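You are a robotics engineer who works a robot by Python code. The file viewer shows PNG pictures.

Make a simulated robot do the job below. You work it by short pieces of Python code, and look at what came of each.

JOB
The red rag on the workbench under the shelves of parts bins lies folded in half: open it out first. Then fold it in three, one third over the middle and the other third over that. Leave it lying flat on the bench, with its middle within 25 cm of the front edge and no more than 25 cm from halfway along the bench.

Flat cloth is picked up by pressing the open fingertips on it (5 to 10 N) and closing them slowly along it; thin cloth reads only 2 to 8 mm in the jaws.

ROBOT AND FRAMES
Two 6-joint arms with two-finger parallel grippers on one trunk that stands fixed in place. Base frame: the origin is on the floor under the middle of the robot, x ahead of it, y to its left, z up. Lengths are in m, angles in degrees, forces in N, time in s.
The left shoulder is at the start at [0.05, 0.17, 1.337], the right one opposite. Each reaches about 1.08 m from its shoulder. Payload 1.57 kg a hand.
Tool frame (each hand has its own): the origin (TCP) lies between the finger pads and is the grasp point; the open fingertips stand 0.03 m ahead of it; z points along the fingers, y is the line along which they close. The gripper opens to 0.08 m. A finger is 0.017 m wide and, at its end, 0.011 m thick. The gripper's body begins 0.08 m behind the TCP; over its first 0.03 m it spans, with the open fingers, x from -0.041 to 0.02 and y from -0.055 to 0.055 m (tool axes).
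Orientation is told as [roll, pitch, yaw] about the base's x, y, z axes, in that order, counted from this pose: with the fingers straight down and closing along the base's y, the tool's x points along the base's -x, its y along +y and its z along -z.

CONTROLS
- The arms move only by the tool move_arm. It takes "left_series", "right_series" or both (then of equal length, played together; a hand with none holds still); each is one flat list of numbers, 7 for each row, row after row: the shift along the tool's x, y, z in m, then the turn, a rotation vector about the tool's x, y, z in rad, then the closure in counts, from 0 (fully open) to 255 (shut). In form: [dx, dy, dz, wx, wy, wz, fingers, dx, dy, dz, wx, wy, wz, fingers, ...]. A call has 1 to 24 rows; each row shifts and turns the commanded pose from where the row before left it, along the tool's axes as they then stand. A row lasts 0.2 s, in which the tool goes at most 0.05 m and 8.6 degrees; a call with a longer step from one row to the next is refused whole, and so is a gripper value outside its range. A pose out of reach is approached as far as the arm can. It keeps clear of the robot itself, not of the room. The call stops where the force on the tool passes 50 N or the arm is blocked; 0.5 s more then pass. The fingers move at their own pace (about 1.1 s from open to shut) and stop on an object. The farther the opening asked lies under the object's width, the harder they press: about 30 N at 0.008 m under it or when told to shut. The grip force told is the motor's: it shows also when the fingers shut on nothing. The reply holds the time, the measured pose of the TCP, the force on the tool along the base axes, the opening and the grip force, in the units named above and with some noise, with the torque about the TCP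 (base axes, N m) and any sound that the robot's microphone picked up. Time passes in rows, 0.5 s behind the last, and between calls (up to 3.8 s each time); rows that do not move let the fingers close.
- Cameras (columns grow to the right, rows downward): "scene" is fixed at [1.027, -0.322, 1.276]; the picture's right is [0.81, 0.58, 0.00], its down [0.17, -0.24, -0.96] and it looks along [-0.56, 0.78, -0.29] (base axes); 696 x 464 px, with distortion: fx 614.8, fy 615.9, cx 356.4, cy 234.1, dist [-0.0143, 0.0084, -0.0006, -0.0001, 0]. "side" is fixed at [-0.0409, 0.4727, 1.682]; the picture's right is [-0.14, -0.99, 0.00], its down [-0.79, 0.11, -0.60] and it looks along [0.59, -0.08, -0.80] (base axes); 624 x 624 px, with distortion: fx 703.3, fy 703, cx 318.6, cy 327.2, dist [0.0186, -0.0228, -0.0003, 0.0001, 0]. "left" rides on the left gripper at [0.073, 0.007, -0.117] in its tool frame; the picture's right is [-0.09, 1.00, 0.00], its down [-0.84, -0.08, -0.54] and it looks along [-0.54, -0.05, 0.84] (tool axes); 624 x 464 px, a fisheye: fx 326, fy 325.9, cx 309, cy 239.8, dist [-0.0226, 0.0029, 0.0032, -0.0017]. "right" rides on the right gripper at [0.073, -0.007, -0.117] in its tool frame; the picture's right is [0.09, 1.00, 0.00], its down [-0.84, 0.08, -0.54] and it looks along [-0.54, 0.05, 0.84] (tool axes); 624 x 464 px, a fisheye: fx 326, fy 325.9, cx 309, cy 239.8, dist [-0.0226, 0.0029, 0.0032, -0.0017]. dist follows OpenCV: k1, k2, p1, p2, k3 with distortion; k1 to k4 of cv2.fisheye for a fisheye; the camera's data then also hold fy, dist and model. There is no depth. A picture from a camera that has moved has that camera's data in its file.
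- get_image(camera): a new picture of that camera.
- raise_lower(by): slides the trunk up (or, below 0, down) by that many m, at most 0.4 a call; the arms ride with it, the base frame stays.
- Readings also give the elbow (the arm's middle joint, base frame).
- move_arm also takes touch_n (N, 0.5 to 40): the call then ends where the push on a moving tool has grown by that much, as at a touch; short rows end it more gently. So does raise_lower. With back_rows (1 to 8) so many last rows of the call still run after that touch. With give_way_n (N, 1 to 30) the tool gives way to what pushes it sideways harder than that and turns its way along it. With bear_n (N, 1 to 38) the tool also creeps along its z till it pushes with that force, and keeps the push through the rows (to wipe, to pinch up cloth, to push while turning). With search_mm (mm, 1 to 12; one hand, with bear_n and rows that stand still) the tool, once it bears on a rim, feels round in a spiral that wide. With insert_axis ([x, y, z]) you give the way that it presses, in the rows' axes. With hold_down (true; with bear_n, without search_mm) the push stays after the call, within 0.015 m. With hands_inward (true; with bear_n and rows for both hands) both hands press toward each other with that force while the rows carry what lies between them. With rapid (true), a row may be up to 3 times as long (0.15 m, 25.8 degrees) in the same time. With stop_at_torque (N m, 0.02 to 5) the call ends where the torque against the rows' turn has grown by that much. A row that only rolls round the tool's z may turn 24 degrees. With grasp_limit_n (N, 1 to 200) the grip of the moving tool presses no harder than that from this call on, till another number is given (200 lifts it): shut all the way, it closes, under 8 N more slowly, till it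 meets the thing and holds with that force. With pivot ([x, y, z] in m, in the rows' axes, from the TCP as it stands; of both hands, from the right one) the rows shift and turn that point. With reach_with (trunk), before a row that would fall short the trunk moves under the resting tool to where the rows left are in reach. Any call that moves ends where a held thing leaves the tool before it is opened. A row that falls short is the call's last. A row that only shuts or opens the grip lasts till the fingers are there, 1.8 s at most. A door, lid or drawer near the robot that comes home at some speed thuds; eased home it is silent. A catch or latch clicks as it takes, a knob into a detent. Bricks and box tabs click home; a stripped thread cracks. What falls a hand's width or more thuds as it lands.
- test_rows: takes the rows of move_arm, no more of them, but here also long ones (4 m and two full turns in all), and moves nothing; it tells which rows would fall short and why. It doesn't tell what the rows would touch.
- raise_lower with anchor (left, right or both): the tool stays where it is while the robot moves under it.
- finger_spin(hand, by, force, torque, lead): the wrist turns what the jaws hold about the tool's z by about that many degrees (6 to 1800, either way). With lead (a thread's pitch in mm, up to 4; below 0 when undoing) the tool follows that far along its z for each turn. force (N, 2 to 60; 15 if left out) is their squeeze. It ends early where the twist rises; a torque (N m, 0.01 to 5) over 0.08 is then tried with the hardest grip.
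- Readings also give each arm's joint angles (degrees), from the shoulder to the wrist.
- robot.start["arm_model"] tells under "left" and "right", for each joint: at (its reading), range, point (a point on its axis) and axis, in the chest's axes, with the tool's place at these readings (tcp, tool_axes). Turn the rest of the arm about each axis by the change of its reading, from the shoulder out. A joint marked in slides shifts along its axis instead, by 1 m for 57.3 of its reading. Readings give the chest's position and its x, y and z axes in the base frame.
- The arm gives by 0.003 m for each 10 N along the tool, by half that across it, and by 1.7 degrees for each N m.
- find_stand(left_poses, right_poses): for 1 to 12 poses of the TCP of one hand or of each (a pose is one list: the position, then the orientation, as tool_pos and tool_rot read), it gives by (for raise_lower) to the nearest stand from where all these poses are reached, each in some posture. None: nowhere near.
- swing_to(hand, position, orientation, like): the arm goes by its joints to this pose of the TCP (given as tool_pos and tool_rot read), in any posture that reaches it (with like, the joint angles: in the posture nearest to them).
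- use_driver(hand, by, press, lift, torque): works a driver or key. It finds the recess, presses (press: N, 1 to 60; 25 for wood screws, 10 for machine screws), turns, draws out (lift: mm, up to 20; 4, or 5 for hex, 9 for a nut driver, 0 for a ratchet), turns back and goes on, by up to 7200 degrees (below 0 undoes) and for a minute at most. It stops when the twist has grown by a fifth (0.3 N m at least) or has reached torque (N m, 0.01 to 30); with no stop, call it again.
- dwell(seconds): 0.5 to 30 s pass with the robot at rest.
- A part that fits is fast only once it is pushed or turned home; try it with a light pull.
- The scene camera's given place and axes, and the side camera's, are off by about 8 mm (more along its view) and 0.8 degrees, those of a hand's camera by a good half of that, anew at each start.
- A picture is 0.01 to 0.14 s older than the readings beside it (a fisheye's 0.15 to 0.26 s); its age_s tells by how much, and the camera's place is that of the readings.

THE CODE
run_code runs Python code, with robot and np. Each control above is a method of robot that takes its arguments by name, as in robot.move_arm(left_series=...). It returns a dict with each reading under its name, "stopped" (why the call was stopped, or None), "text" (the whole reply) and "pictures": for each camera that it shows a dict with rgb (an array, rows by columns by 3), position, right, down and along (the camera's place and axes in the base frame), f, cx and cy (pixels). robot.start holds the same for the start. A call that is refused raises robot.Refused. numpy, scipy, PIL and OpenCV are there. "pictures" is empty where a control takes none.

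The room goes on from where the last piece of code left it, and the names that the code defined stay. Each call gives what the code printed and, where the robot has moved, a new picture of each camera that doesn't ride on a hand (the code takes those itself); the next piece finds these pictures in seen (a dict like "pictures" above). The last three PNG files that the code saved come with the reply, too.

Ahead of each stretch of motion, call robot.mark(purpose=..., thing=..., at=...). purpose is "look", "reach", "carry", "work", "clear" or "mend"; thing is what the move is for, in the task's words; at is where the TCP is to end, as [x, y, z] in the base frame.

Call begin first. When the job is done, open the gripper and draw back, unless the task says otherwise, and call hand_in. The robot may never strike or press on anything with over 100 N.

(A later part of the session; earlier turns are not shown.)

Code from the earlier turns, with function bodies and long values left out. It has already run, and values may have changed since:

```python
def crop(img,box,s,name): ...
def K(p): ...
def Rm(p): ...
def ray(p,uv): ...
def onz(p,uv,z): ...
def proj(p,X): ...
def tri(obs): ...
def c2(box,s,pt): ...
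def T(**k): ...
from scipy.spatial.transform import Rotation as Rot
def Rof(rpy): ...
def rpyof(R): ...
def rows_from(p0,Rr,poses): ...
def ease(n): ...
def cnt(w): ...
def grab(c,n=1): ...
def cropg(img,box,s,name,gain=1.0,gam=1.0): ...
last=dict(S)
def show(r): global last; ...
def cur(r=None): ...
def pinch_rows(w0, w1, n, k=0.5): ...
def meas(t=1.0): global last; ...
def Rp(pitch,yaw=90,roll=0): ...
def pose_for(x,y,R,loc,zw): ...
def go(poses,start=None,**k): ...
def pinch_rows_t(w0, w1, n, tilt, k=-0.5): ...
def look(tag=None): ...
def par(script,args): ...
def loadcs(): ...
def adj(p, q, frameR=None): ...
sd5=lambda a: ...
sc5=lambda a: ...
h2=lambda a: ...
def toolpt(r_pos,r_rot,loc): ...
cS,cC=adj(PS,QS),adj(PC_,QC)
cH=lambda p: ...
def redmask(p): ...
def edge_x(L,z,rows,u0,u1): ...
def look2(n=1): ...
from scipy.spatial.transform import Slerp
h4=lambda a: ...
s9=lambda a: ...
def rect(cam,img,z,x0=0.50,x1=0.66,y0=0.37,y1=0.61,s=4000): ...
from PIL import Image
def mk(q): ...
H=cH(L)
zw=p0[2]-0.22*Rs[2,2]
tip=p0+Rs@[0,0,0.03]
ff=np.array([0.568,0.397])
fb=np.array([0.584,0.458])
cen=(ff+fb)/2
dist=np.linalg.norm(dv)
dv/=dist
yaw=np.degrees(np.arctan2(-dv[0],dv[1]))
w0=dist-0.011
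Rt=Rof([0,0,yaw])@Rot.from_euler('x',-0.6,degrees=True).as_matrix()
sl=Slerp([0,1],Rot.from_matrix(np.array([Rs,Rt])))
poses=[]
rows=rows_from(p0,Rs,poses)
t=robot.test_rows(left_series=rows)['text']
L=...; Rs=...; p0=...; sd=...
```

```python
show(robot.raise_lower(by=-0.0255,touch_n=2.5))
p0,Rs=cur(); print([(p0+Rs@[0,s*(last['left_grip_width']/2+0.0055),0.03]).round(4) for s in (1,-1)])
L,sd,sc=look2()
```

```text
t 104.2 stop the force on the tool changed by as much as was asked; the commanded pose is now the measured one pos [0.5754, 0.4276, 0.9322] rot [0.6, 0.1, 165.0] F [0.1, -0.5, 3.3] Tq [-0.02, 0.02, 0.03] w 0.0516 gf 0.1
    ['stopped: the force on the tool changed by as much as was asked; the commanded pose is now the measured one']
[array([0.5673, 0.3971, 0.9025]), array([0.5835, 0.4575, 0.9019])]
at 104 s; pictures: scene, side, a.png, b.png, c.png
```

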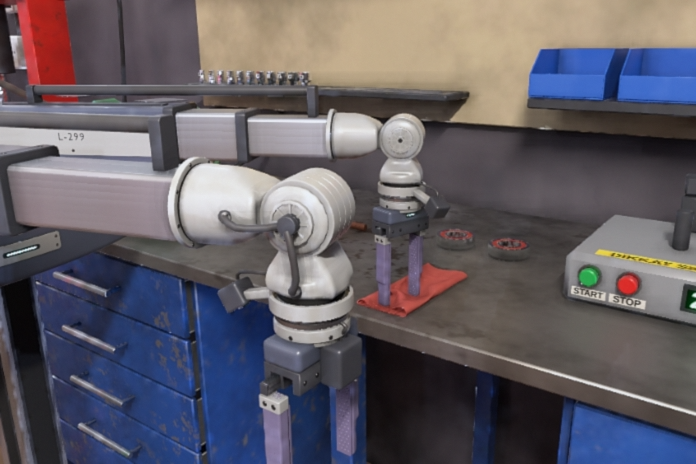

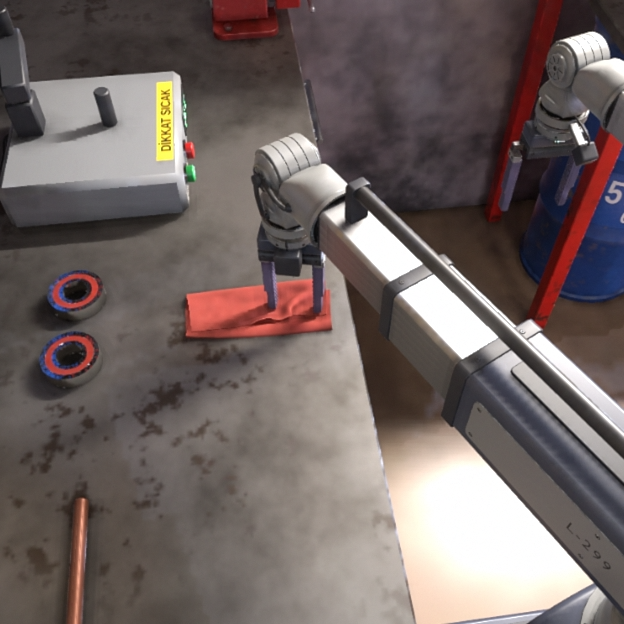

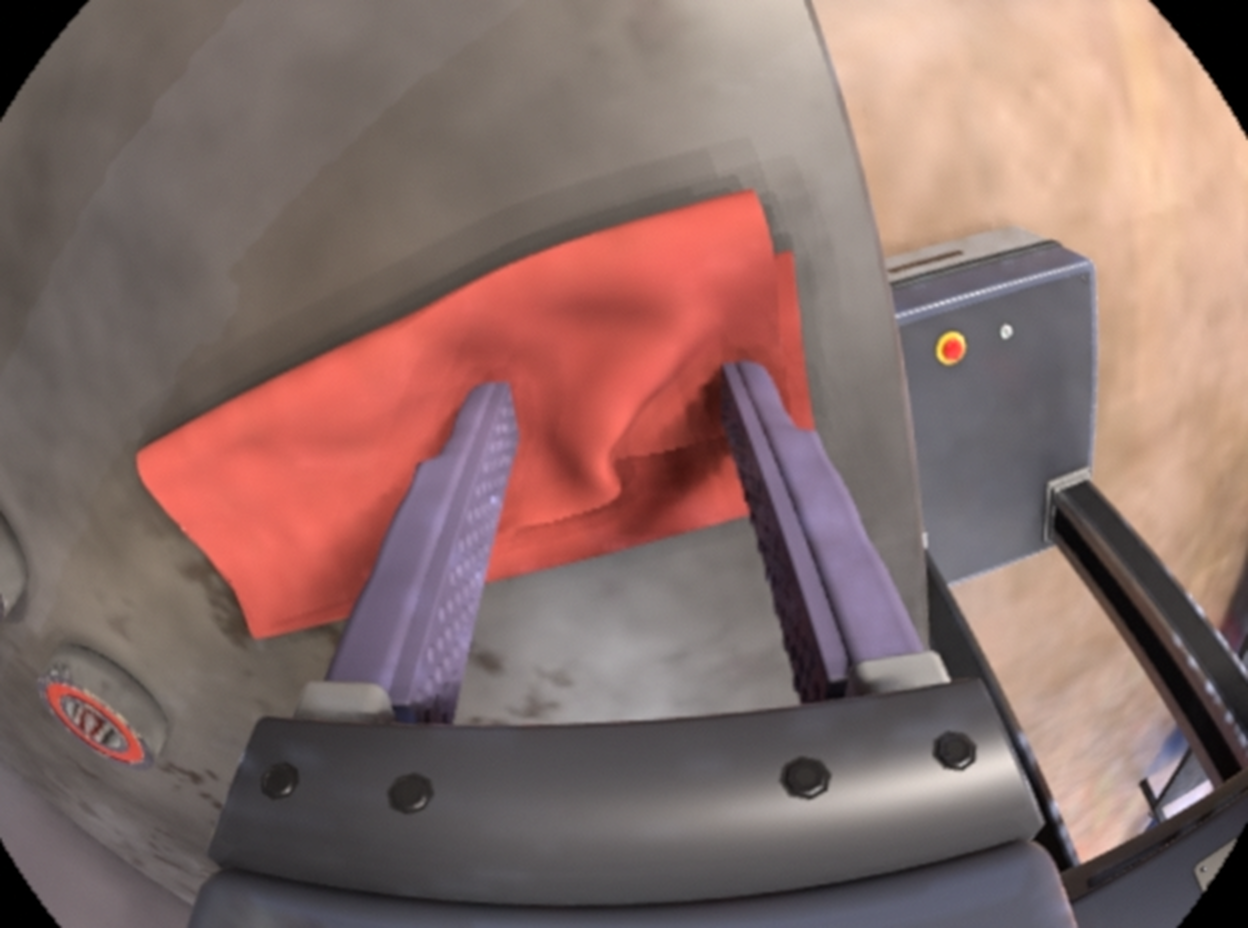

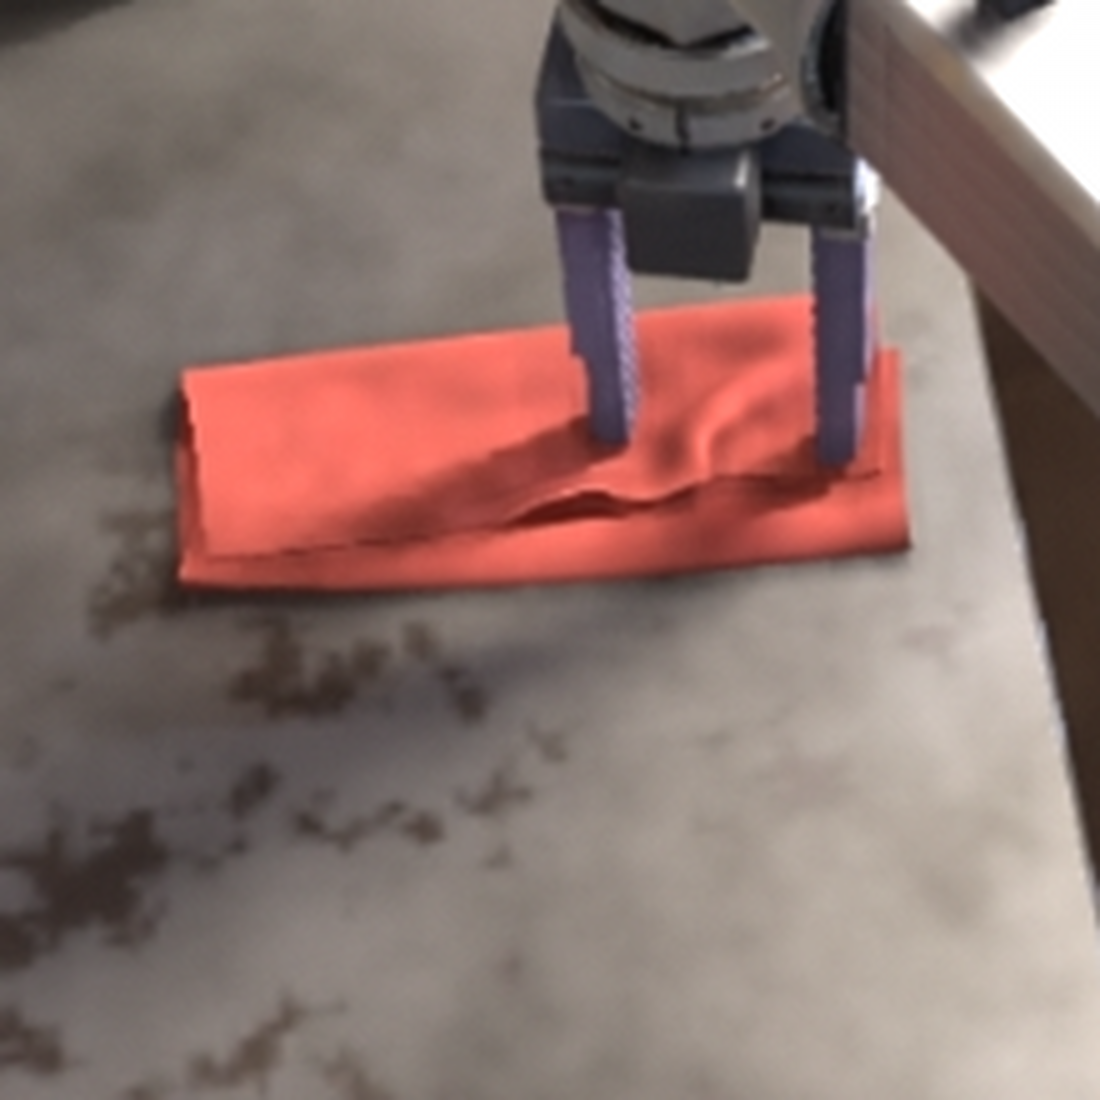

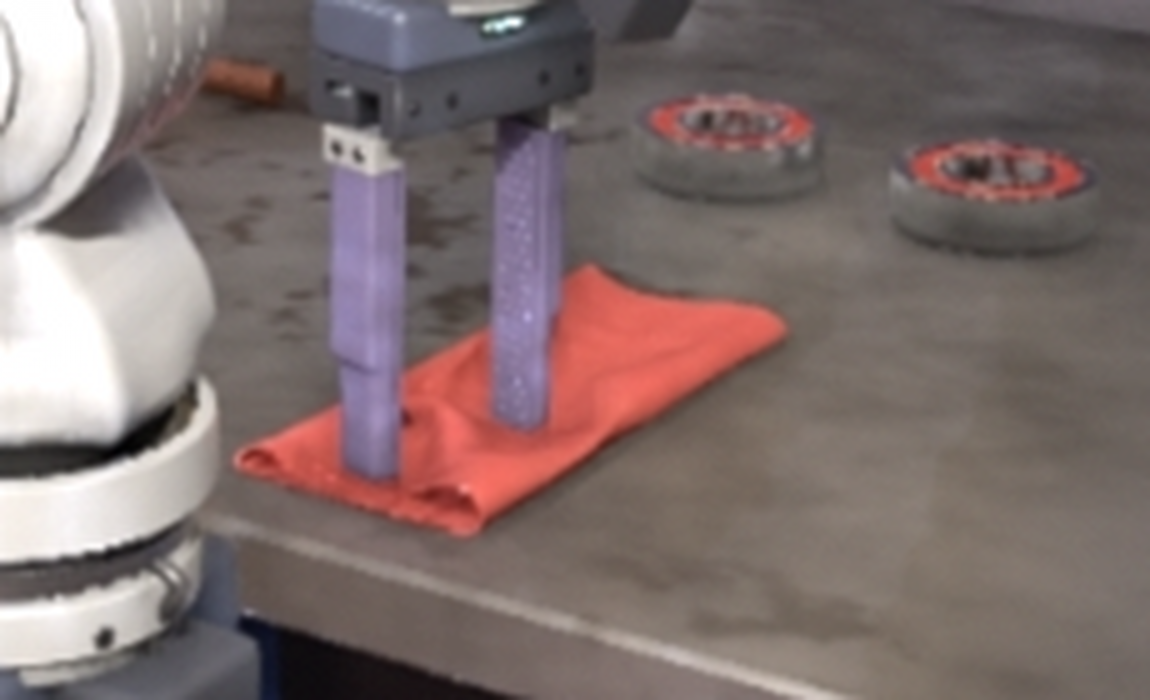

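```python
c=cnt(0.064)
r=show(robot.move_arm(left_series=[0,0.003,0,0,0,0,c, 0,0.003,0,0,0,0,c, 0,0.001,0,0,0,0,c]))
p0,Rs=cur(); print([(p0+Rs@[0,s*(last['left_grip_width']/2+0.0055),0.03]).round(4) for s in (1,-1)])
L,sd,sc=look2()
```

```text
t 105.2 stop None pos [0.5736, 0.4222, 0.9345] rot [0.6, 0.1, 165.1] F [0.5, 0.9, 5.2] Tq [-0.02, -0.03, 0.02] w 0.0633 gf 0.0
    ["left joints allow a turn about the tool's z of: [310.0, -30.0]"]
[array([0.564 , 0.386 , 0.9049]), array([0.5831, 0.4578, 0.9041])]
at 105 s; pictures: scene, side, a.png, b.png, c.png
```

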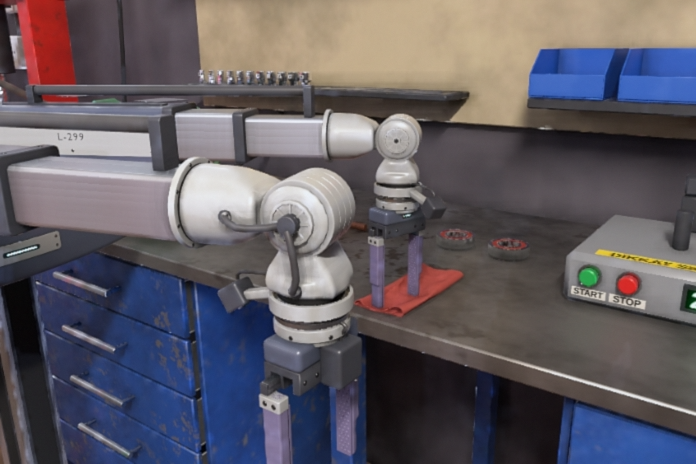

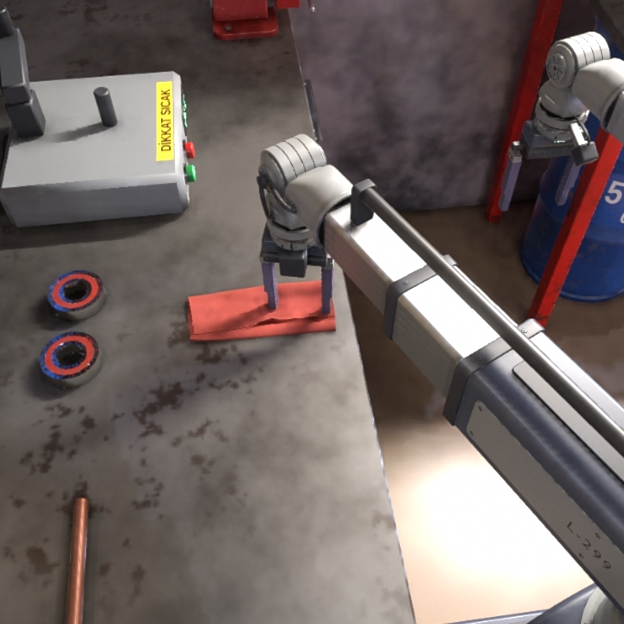

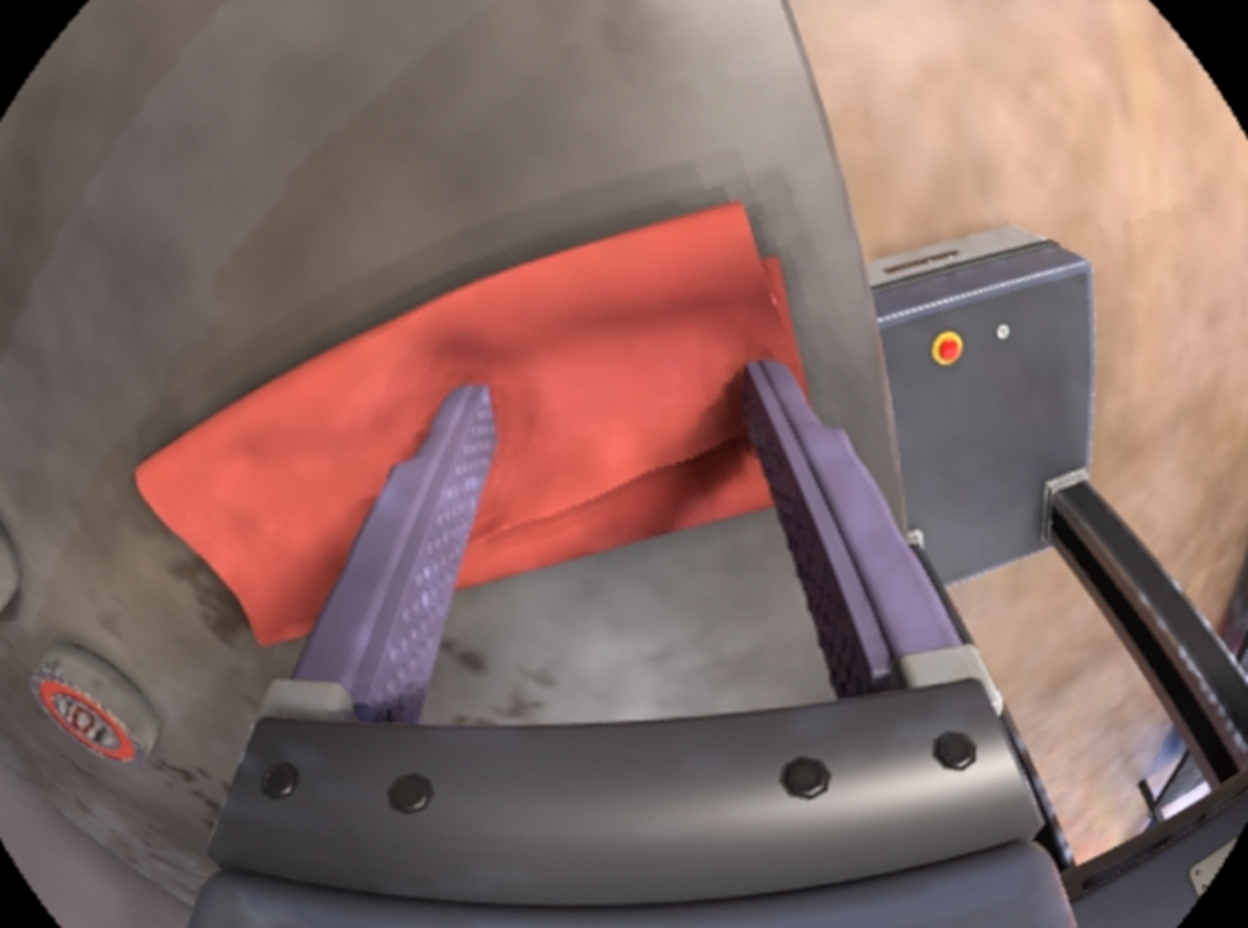

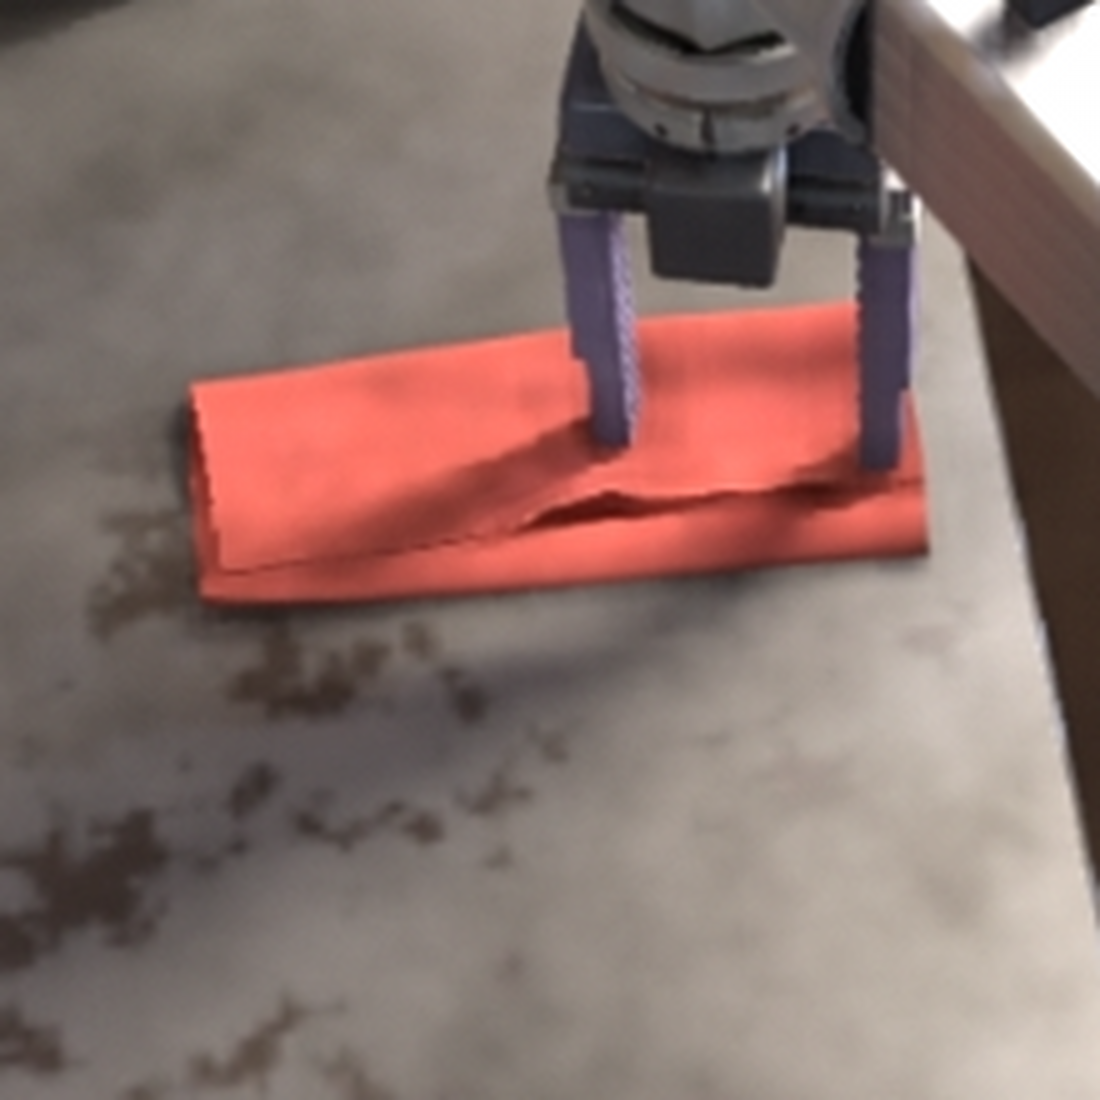

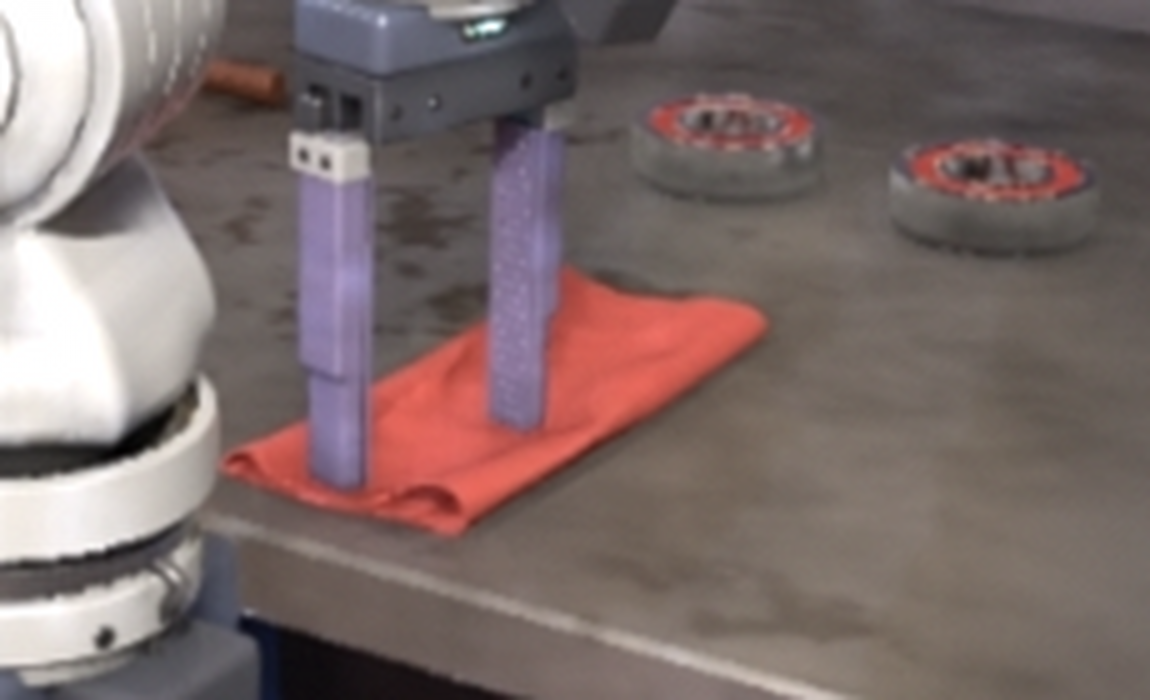

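```python
p0,Rs=cur()
robot.mark(purpose="clear",thing="red rag",at=[float(p0[0]),float(p0[1]),float(p0[2]+0.03)])
show(robot.raise_lower(by=0.03))
L,sd,sc=look2()
```

```text
t 106.3 stop None pos [0.5729, 0.4215, 0.9621] rot [0.6, 0.0, 165.0] F [-0.3, 0.4, -0.2] Tq [0.02, 0.0, -0.03] w 0.0638 gf 0.0
at 106 s; pictures: scene, side, a.png, b.png, c.png
```

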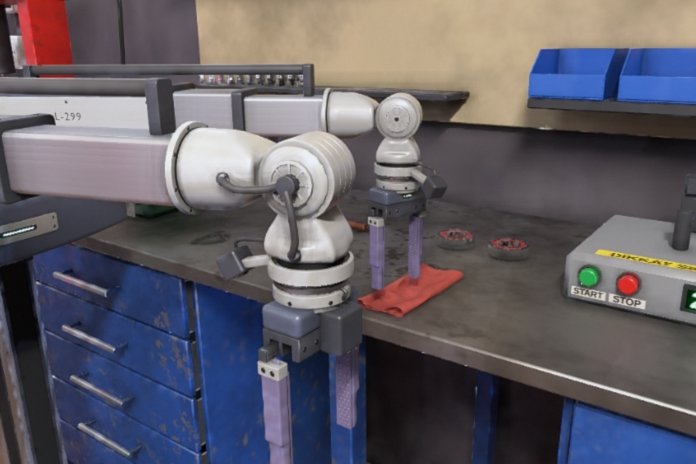

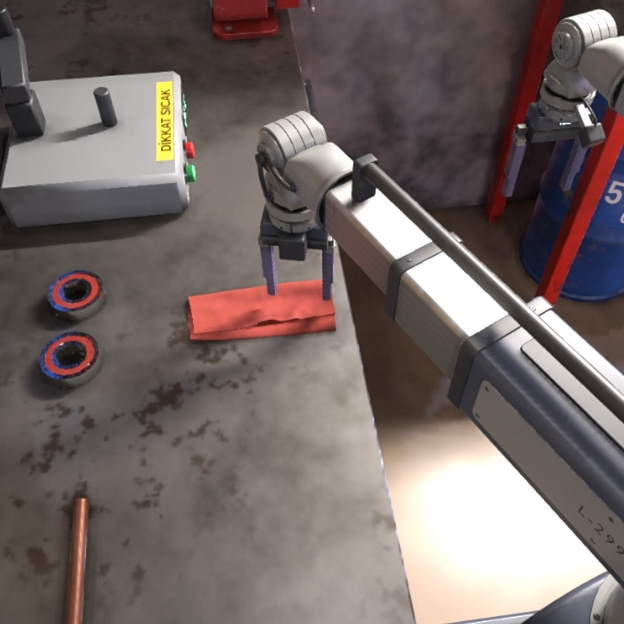

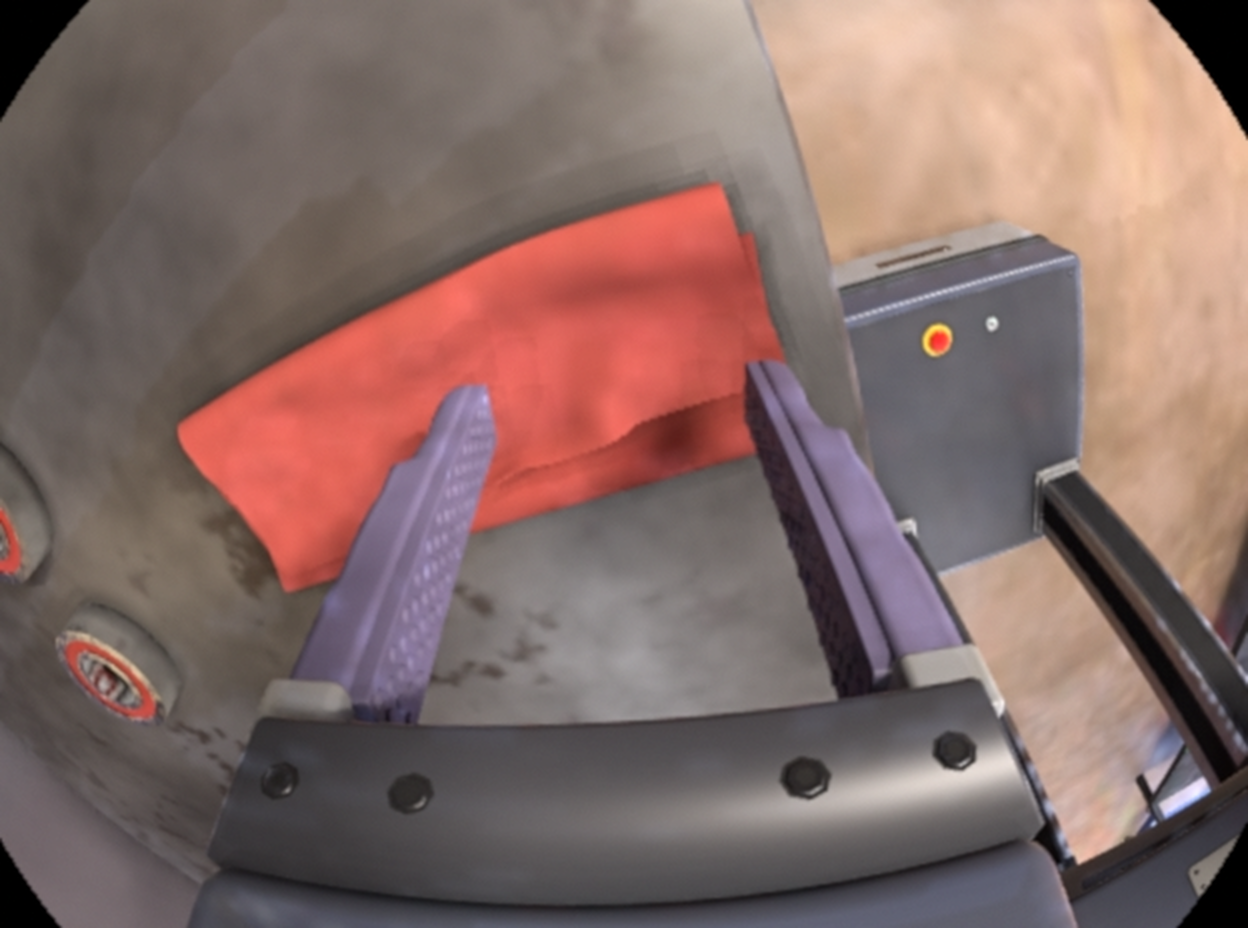

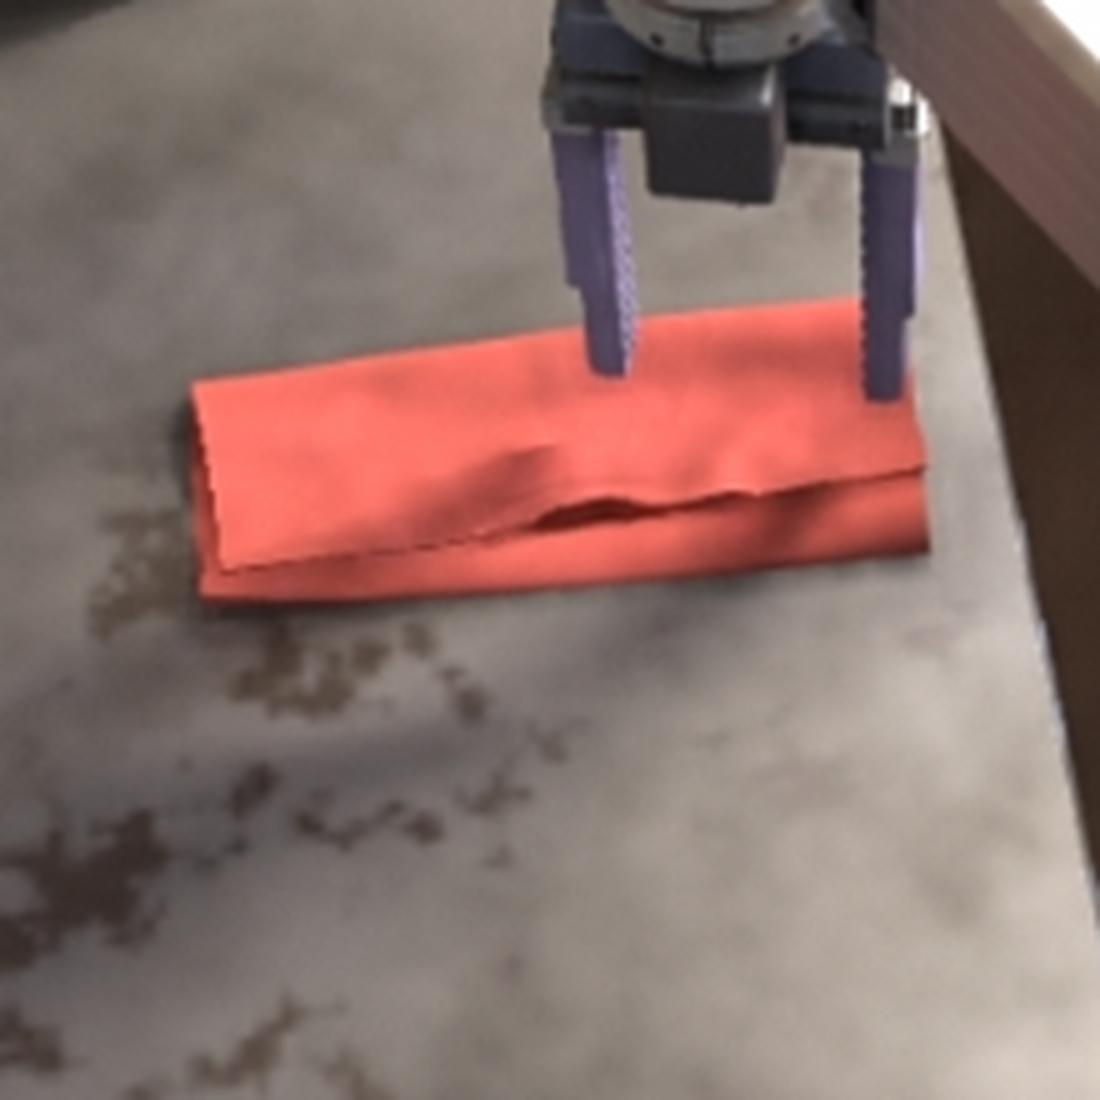

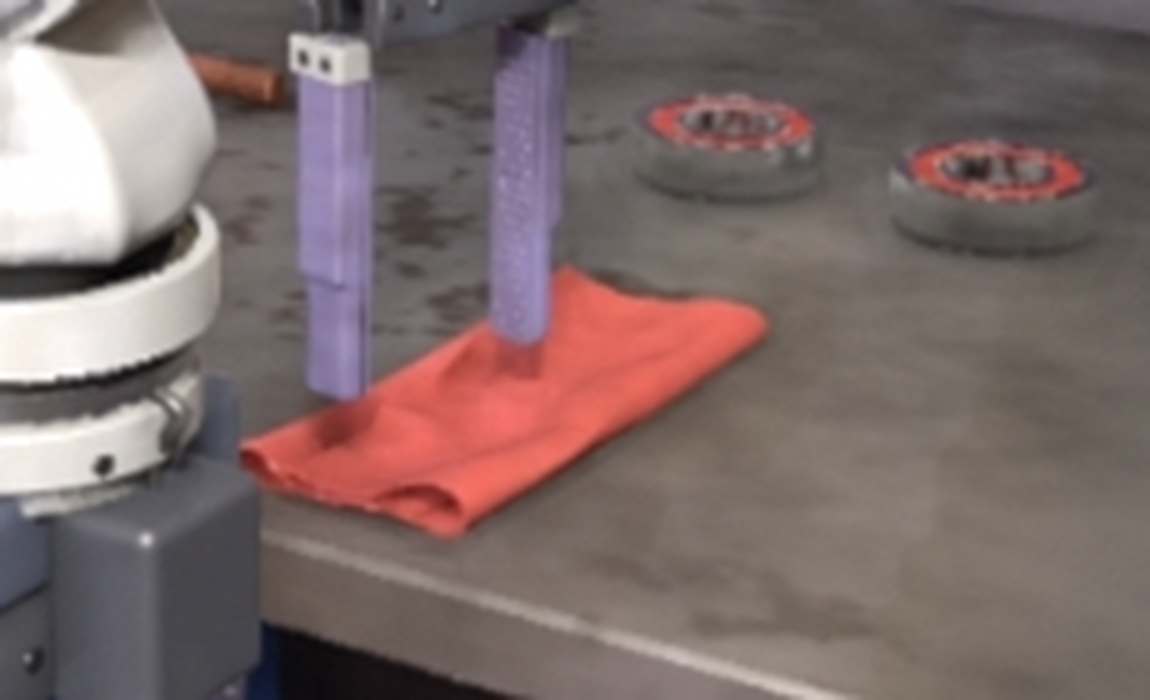

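```python
L=grab('left',4); sd=grab('side',8); sc=grab('scene',8); H=cH(L)
Image.fromarray(np.hstack([rect(H,np.clip(L['rgb'],0,255),0.907,y0=0.34,y1=0.60),rect(cS,np.clip(sd['rgb'],0,255),0.907,y0=0.34,y1=0.60)])).save('a.png')
cropg(sc['rgb'],(345,250,475,325),9,'c.png',1.3)
im=sd['rgb'].astype(float); m=(im[...,0]>1.5*im[...,1])&(im[...,0]>110); m[:270]=0; m[350:]=0; m[:,:170]=0; m[:,345:]=0
uv=np.argwhere(m)[:,::-1].astype(float); P=onz(cS,uv,0.907); print(P.mean(0),np.percentile(P,[0.3,99.7],axis=0))
for y in (0.39,0.42,0.47,0.52,0.56):
    k=abs(P[:,1]-y)<0.003; print(y,P[k,0].min().round(4),P[k,0].max().round(4))
```

```text
[0.5695 0.4781 0.907 ] [[0.5251 0.3774 0.907 ]
 [0.6155 0.5763 0.907 ]]
0.39 0.5267 0.6138
0.42 0.5258 0.6162
0.47 0.5247 0.6161
0.52 0.5288 0.6147
0.56 0.5332 0.6129
at 106 s; pictures: a.png, c.png
```

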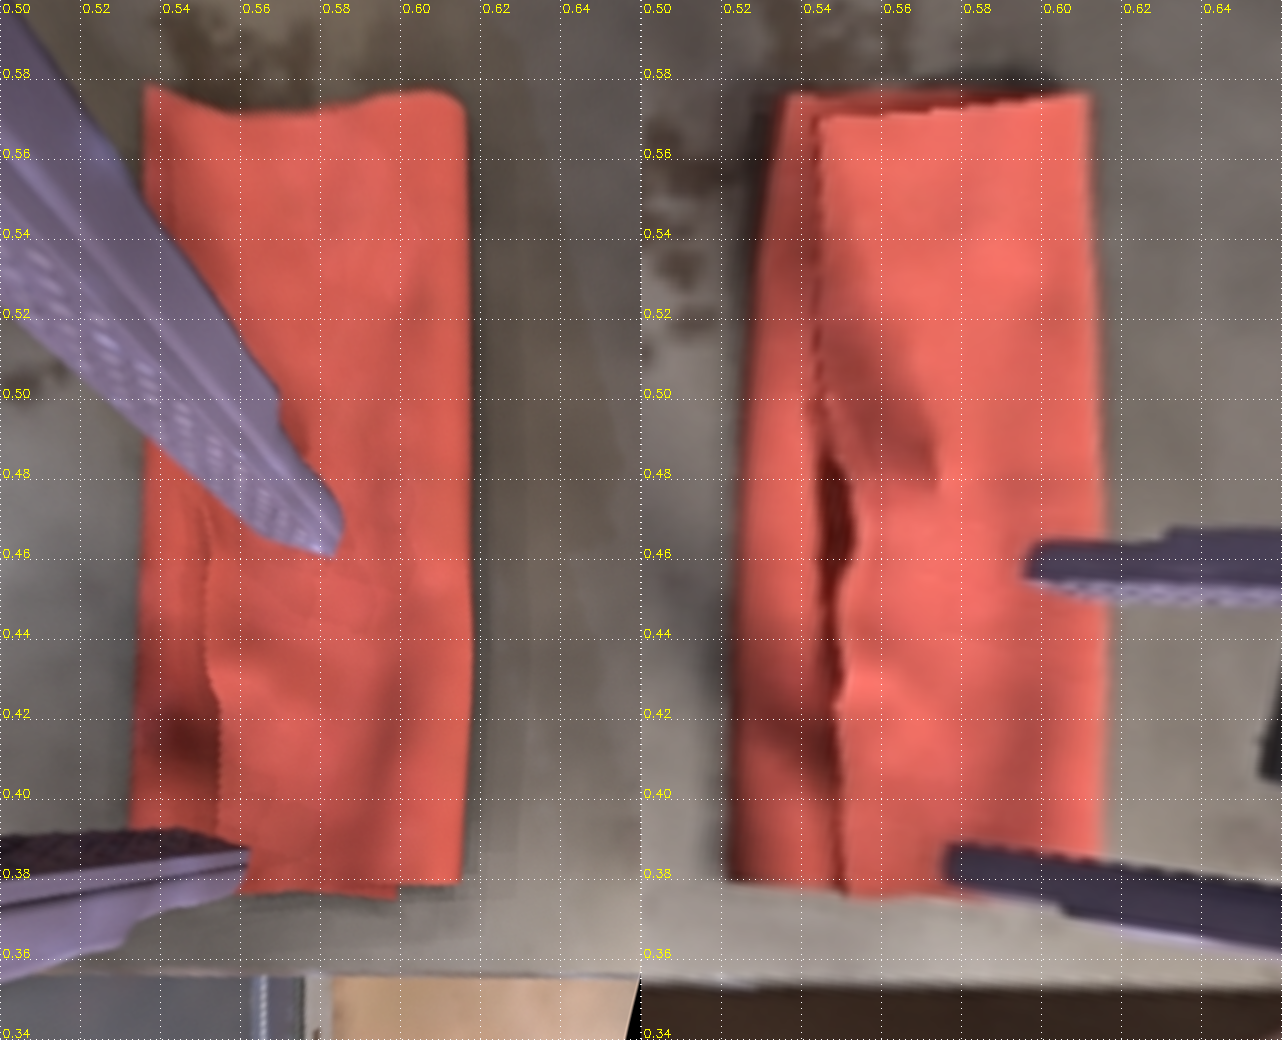

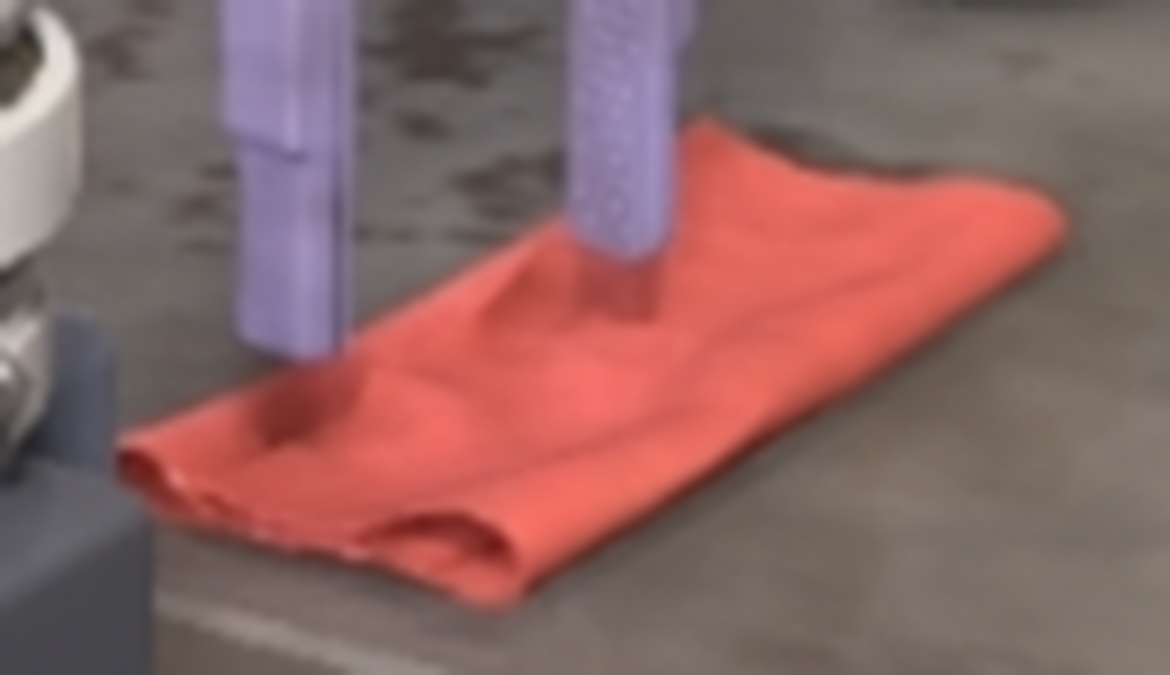

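```python
p0,Rs=cur()
goal=p0+np.array([-0.05,-0.15,0.09])
robot.mark(purpose="clear",thing="red rag",at=[float(v) for v in goal])
show(robot.raise_lower(by=0.09))
p0,Rs=cur()
poses=[(p0+s*np.array([-0.05,-0.15,0]),Rs,0.0) for s in ease(8)]
t=robot.test_rows(left_series=rows_from(p0,Rs,poses))['text']; print(t)
if 'every row' in t: go(poses,(p0,Rs))
L,sd,sc=look2()
```

```text
t 107.7 stop None pos [0.5734, 0.4213, 1.0551] rot [0.6, 0.0, 165.0] F [0.3, -0.8, -0.2] Tq [0.01, -0.01, 0.01] w 0.0638 gf 0.1
every row is in reach
t 110.2 stop None pos [0.5225, 0.2712, 1.0534] rot [0.6, 0.0, 165.0] F [0.2, -0.3, 1.0] Tq [0.01, 0.02, 0.0] w 0.0799 gf 0.0
    ["left joints allow a turn about the tool's z of: [320.0, -20.0]"]
at 110 s; pictures: scene, side, a.png, b.png, c.png
```

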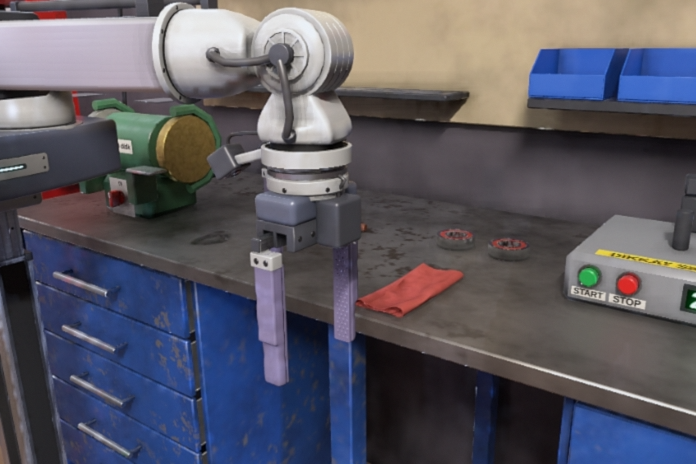

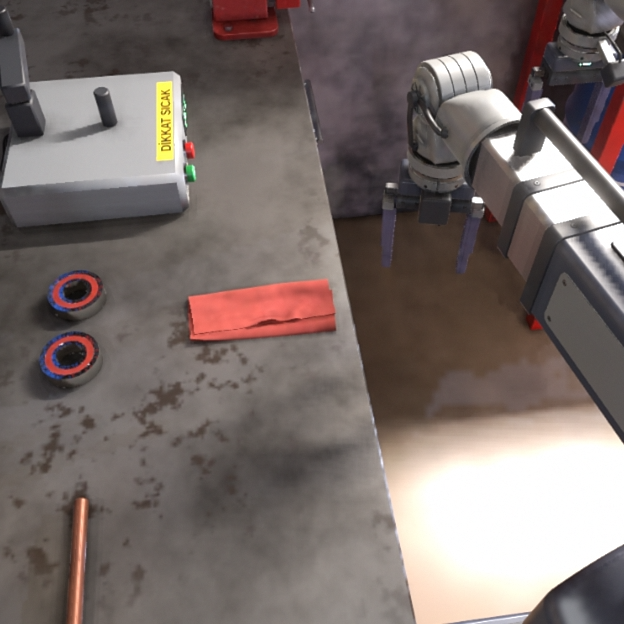

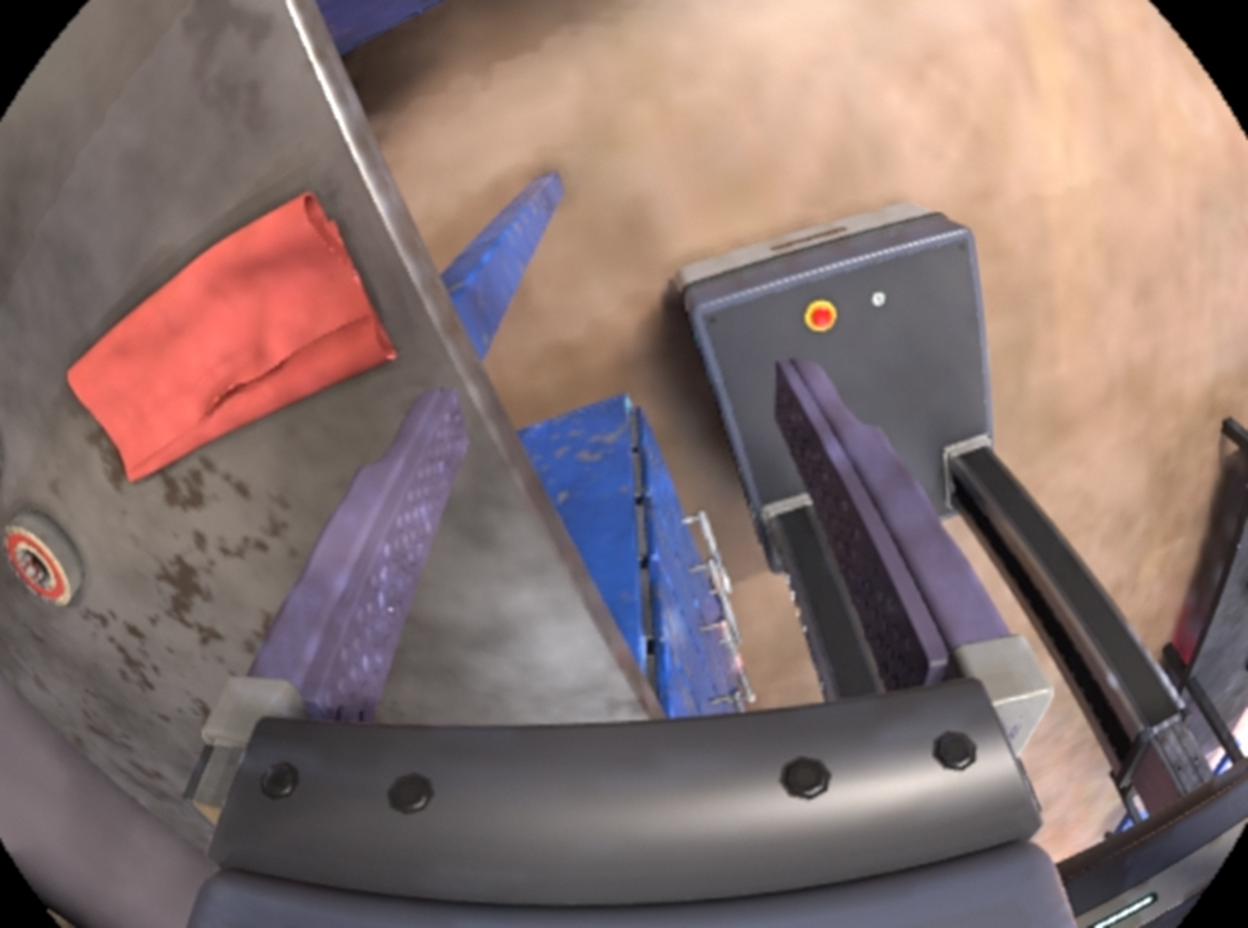

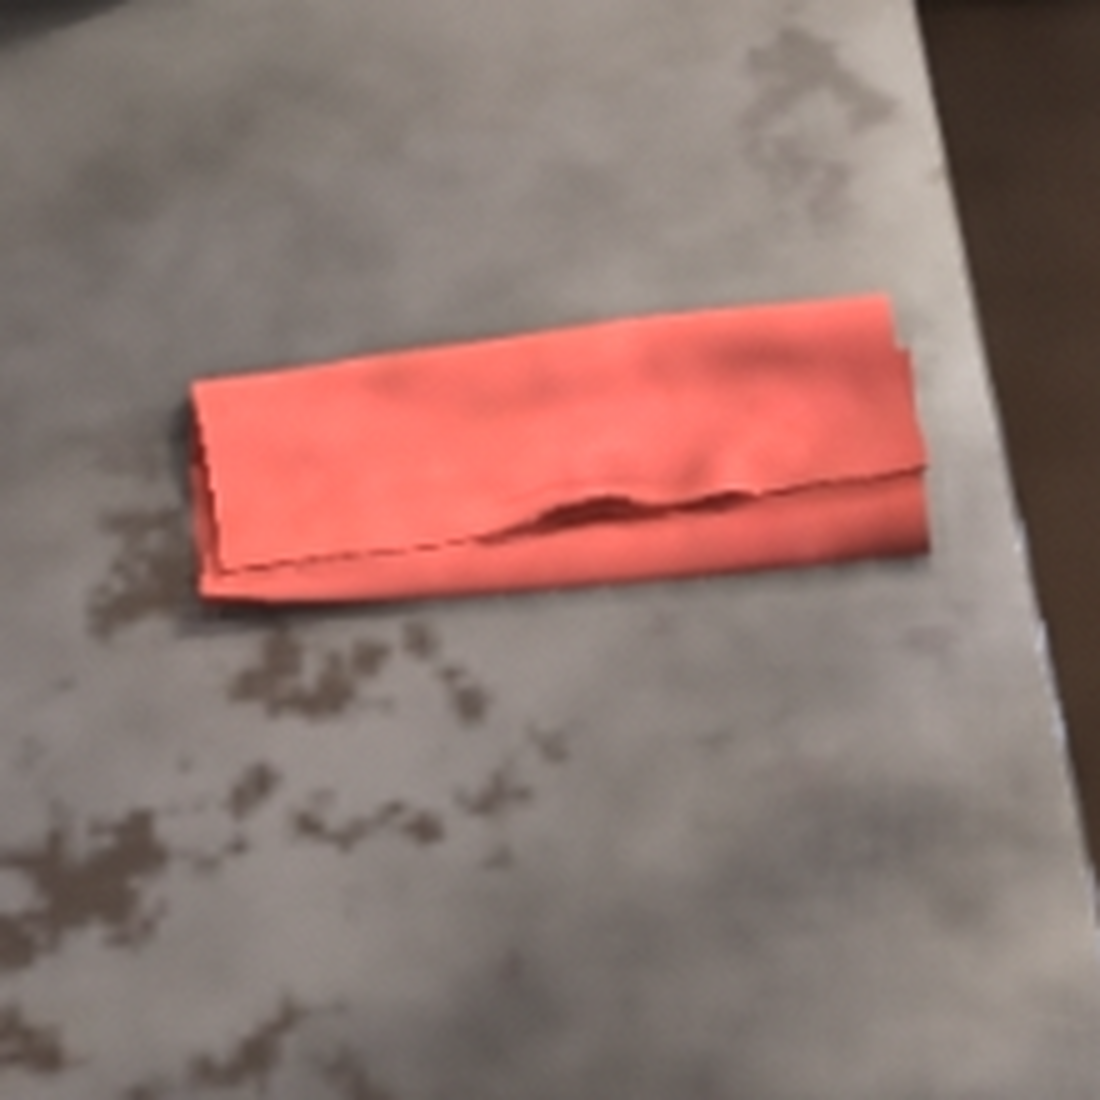

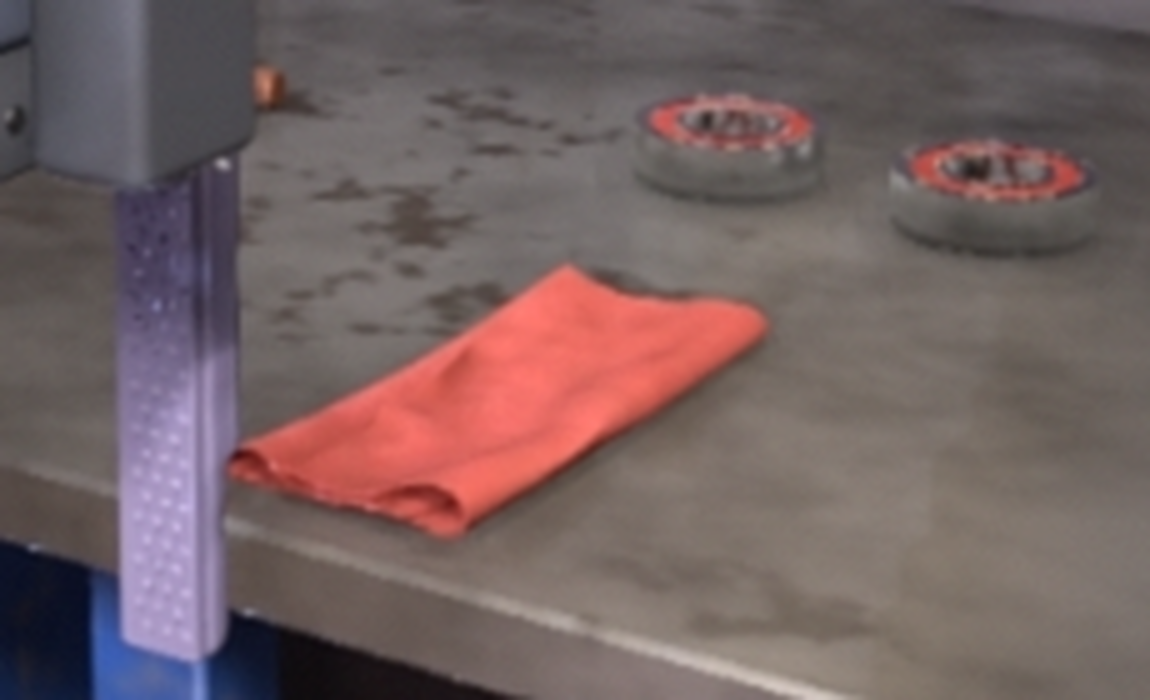

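Request:
hand_in()

```text
Handed in.
```

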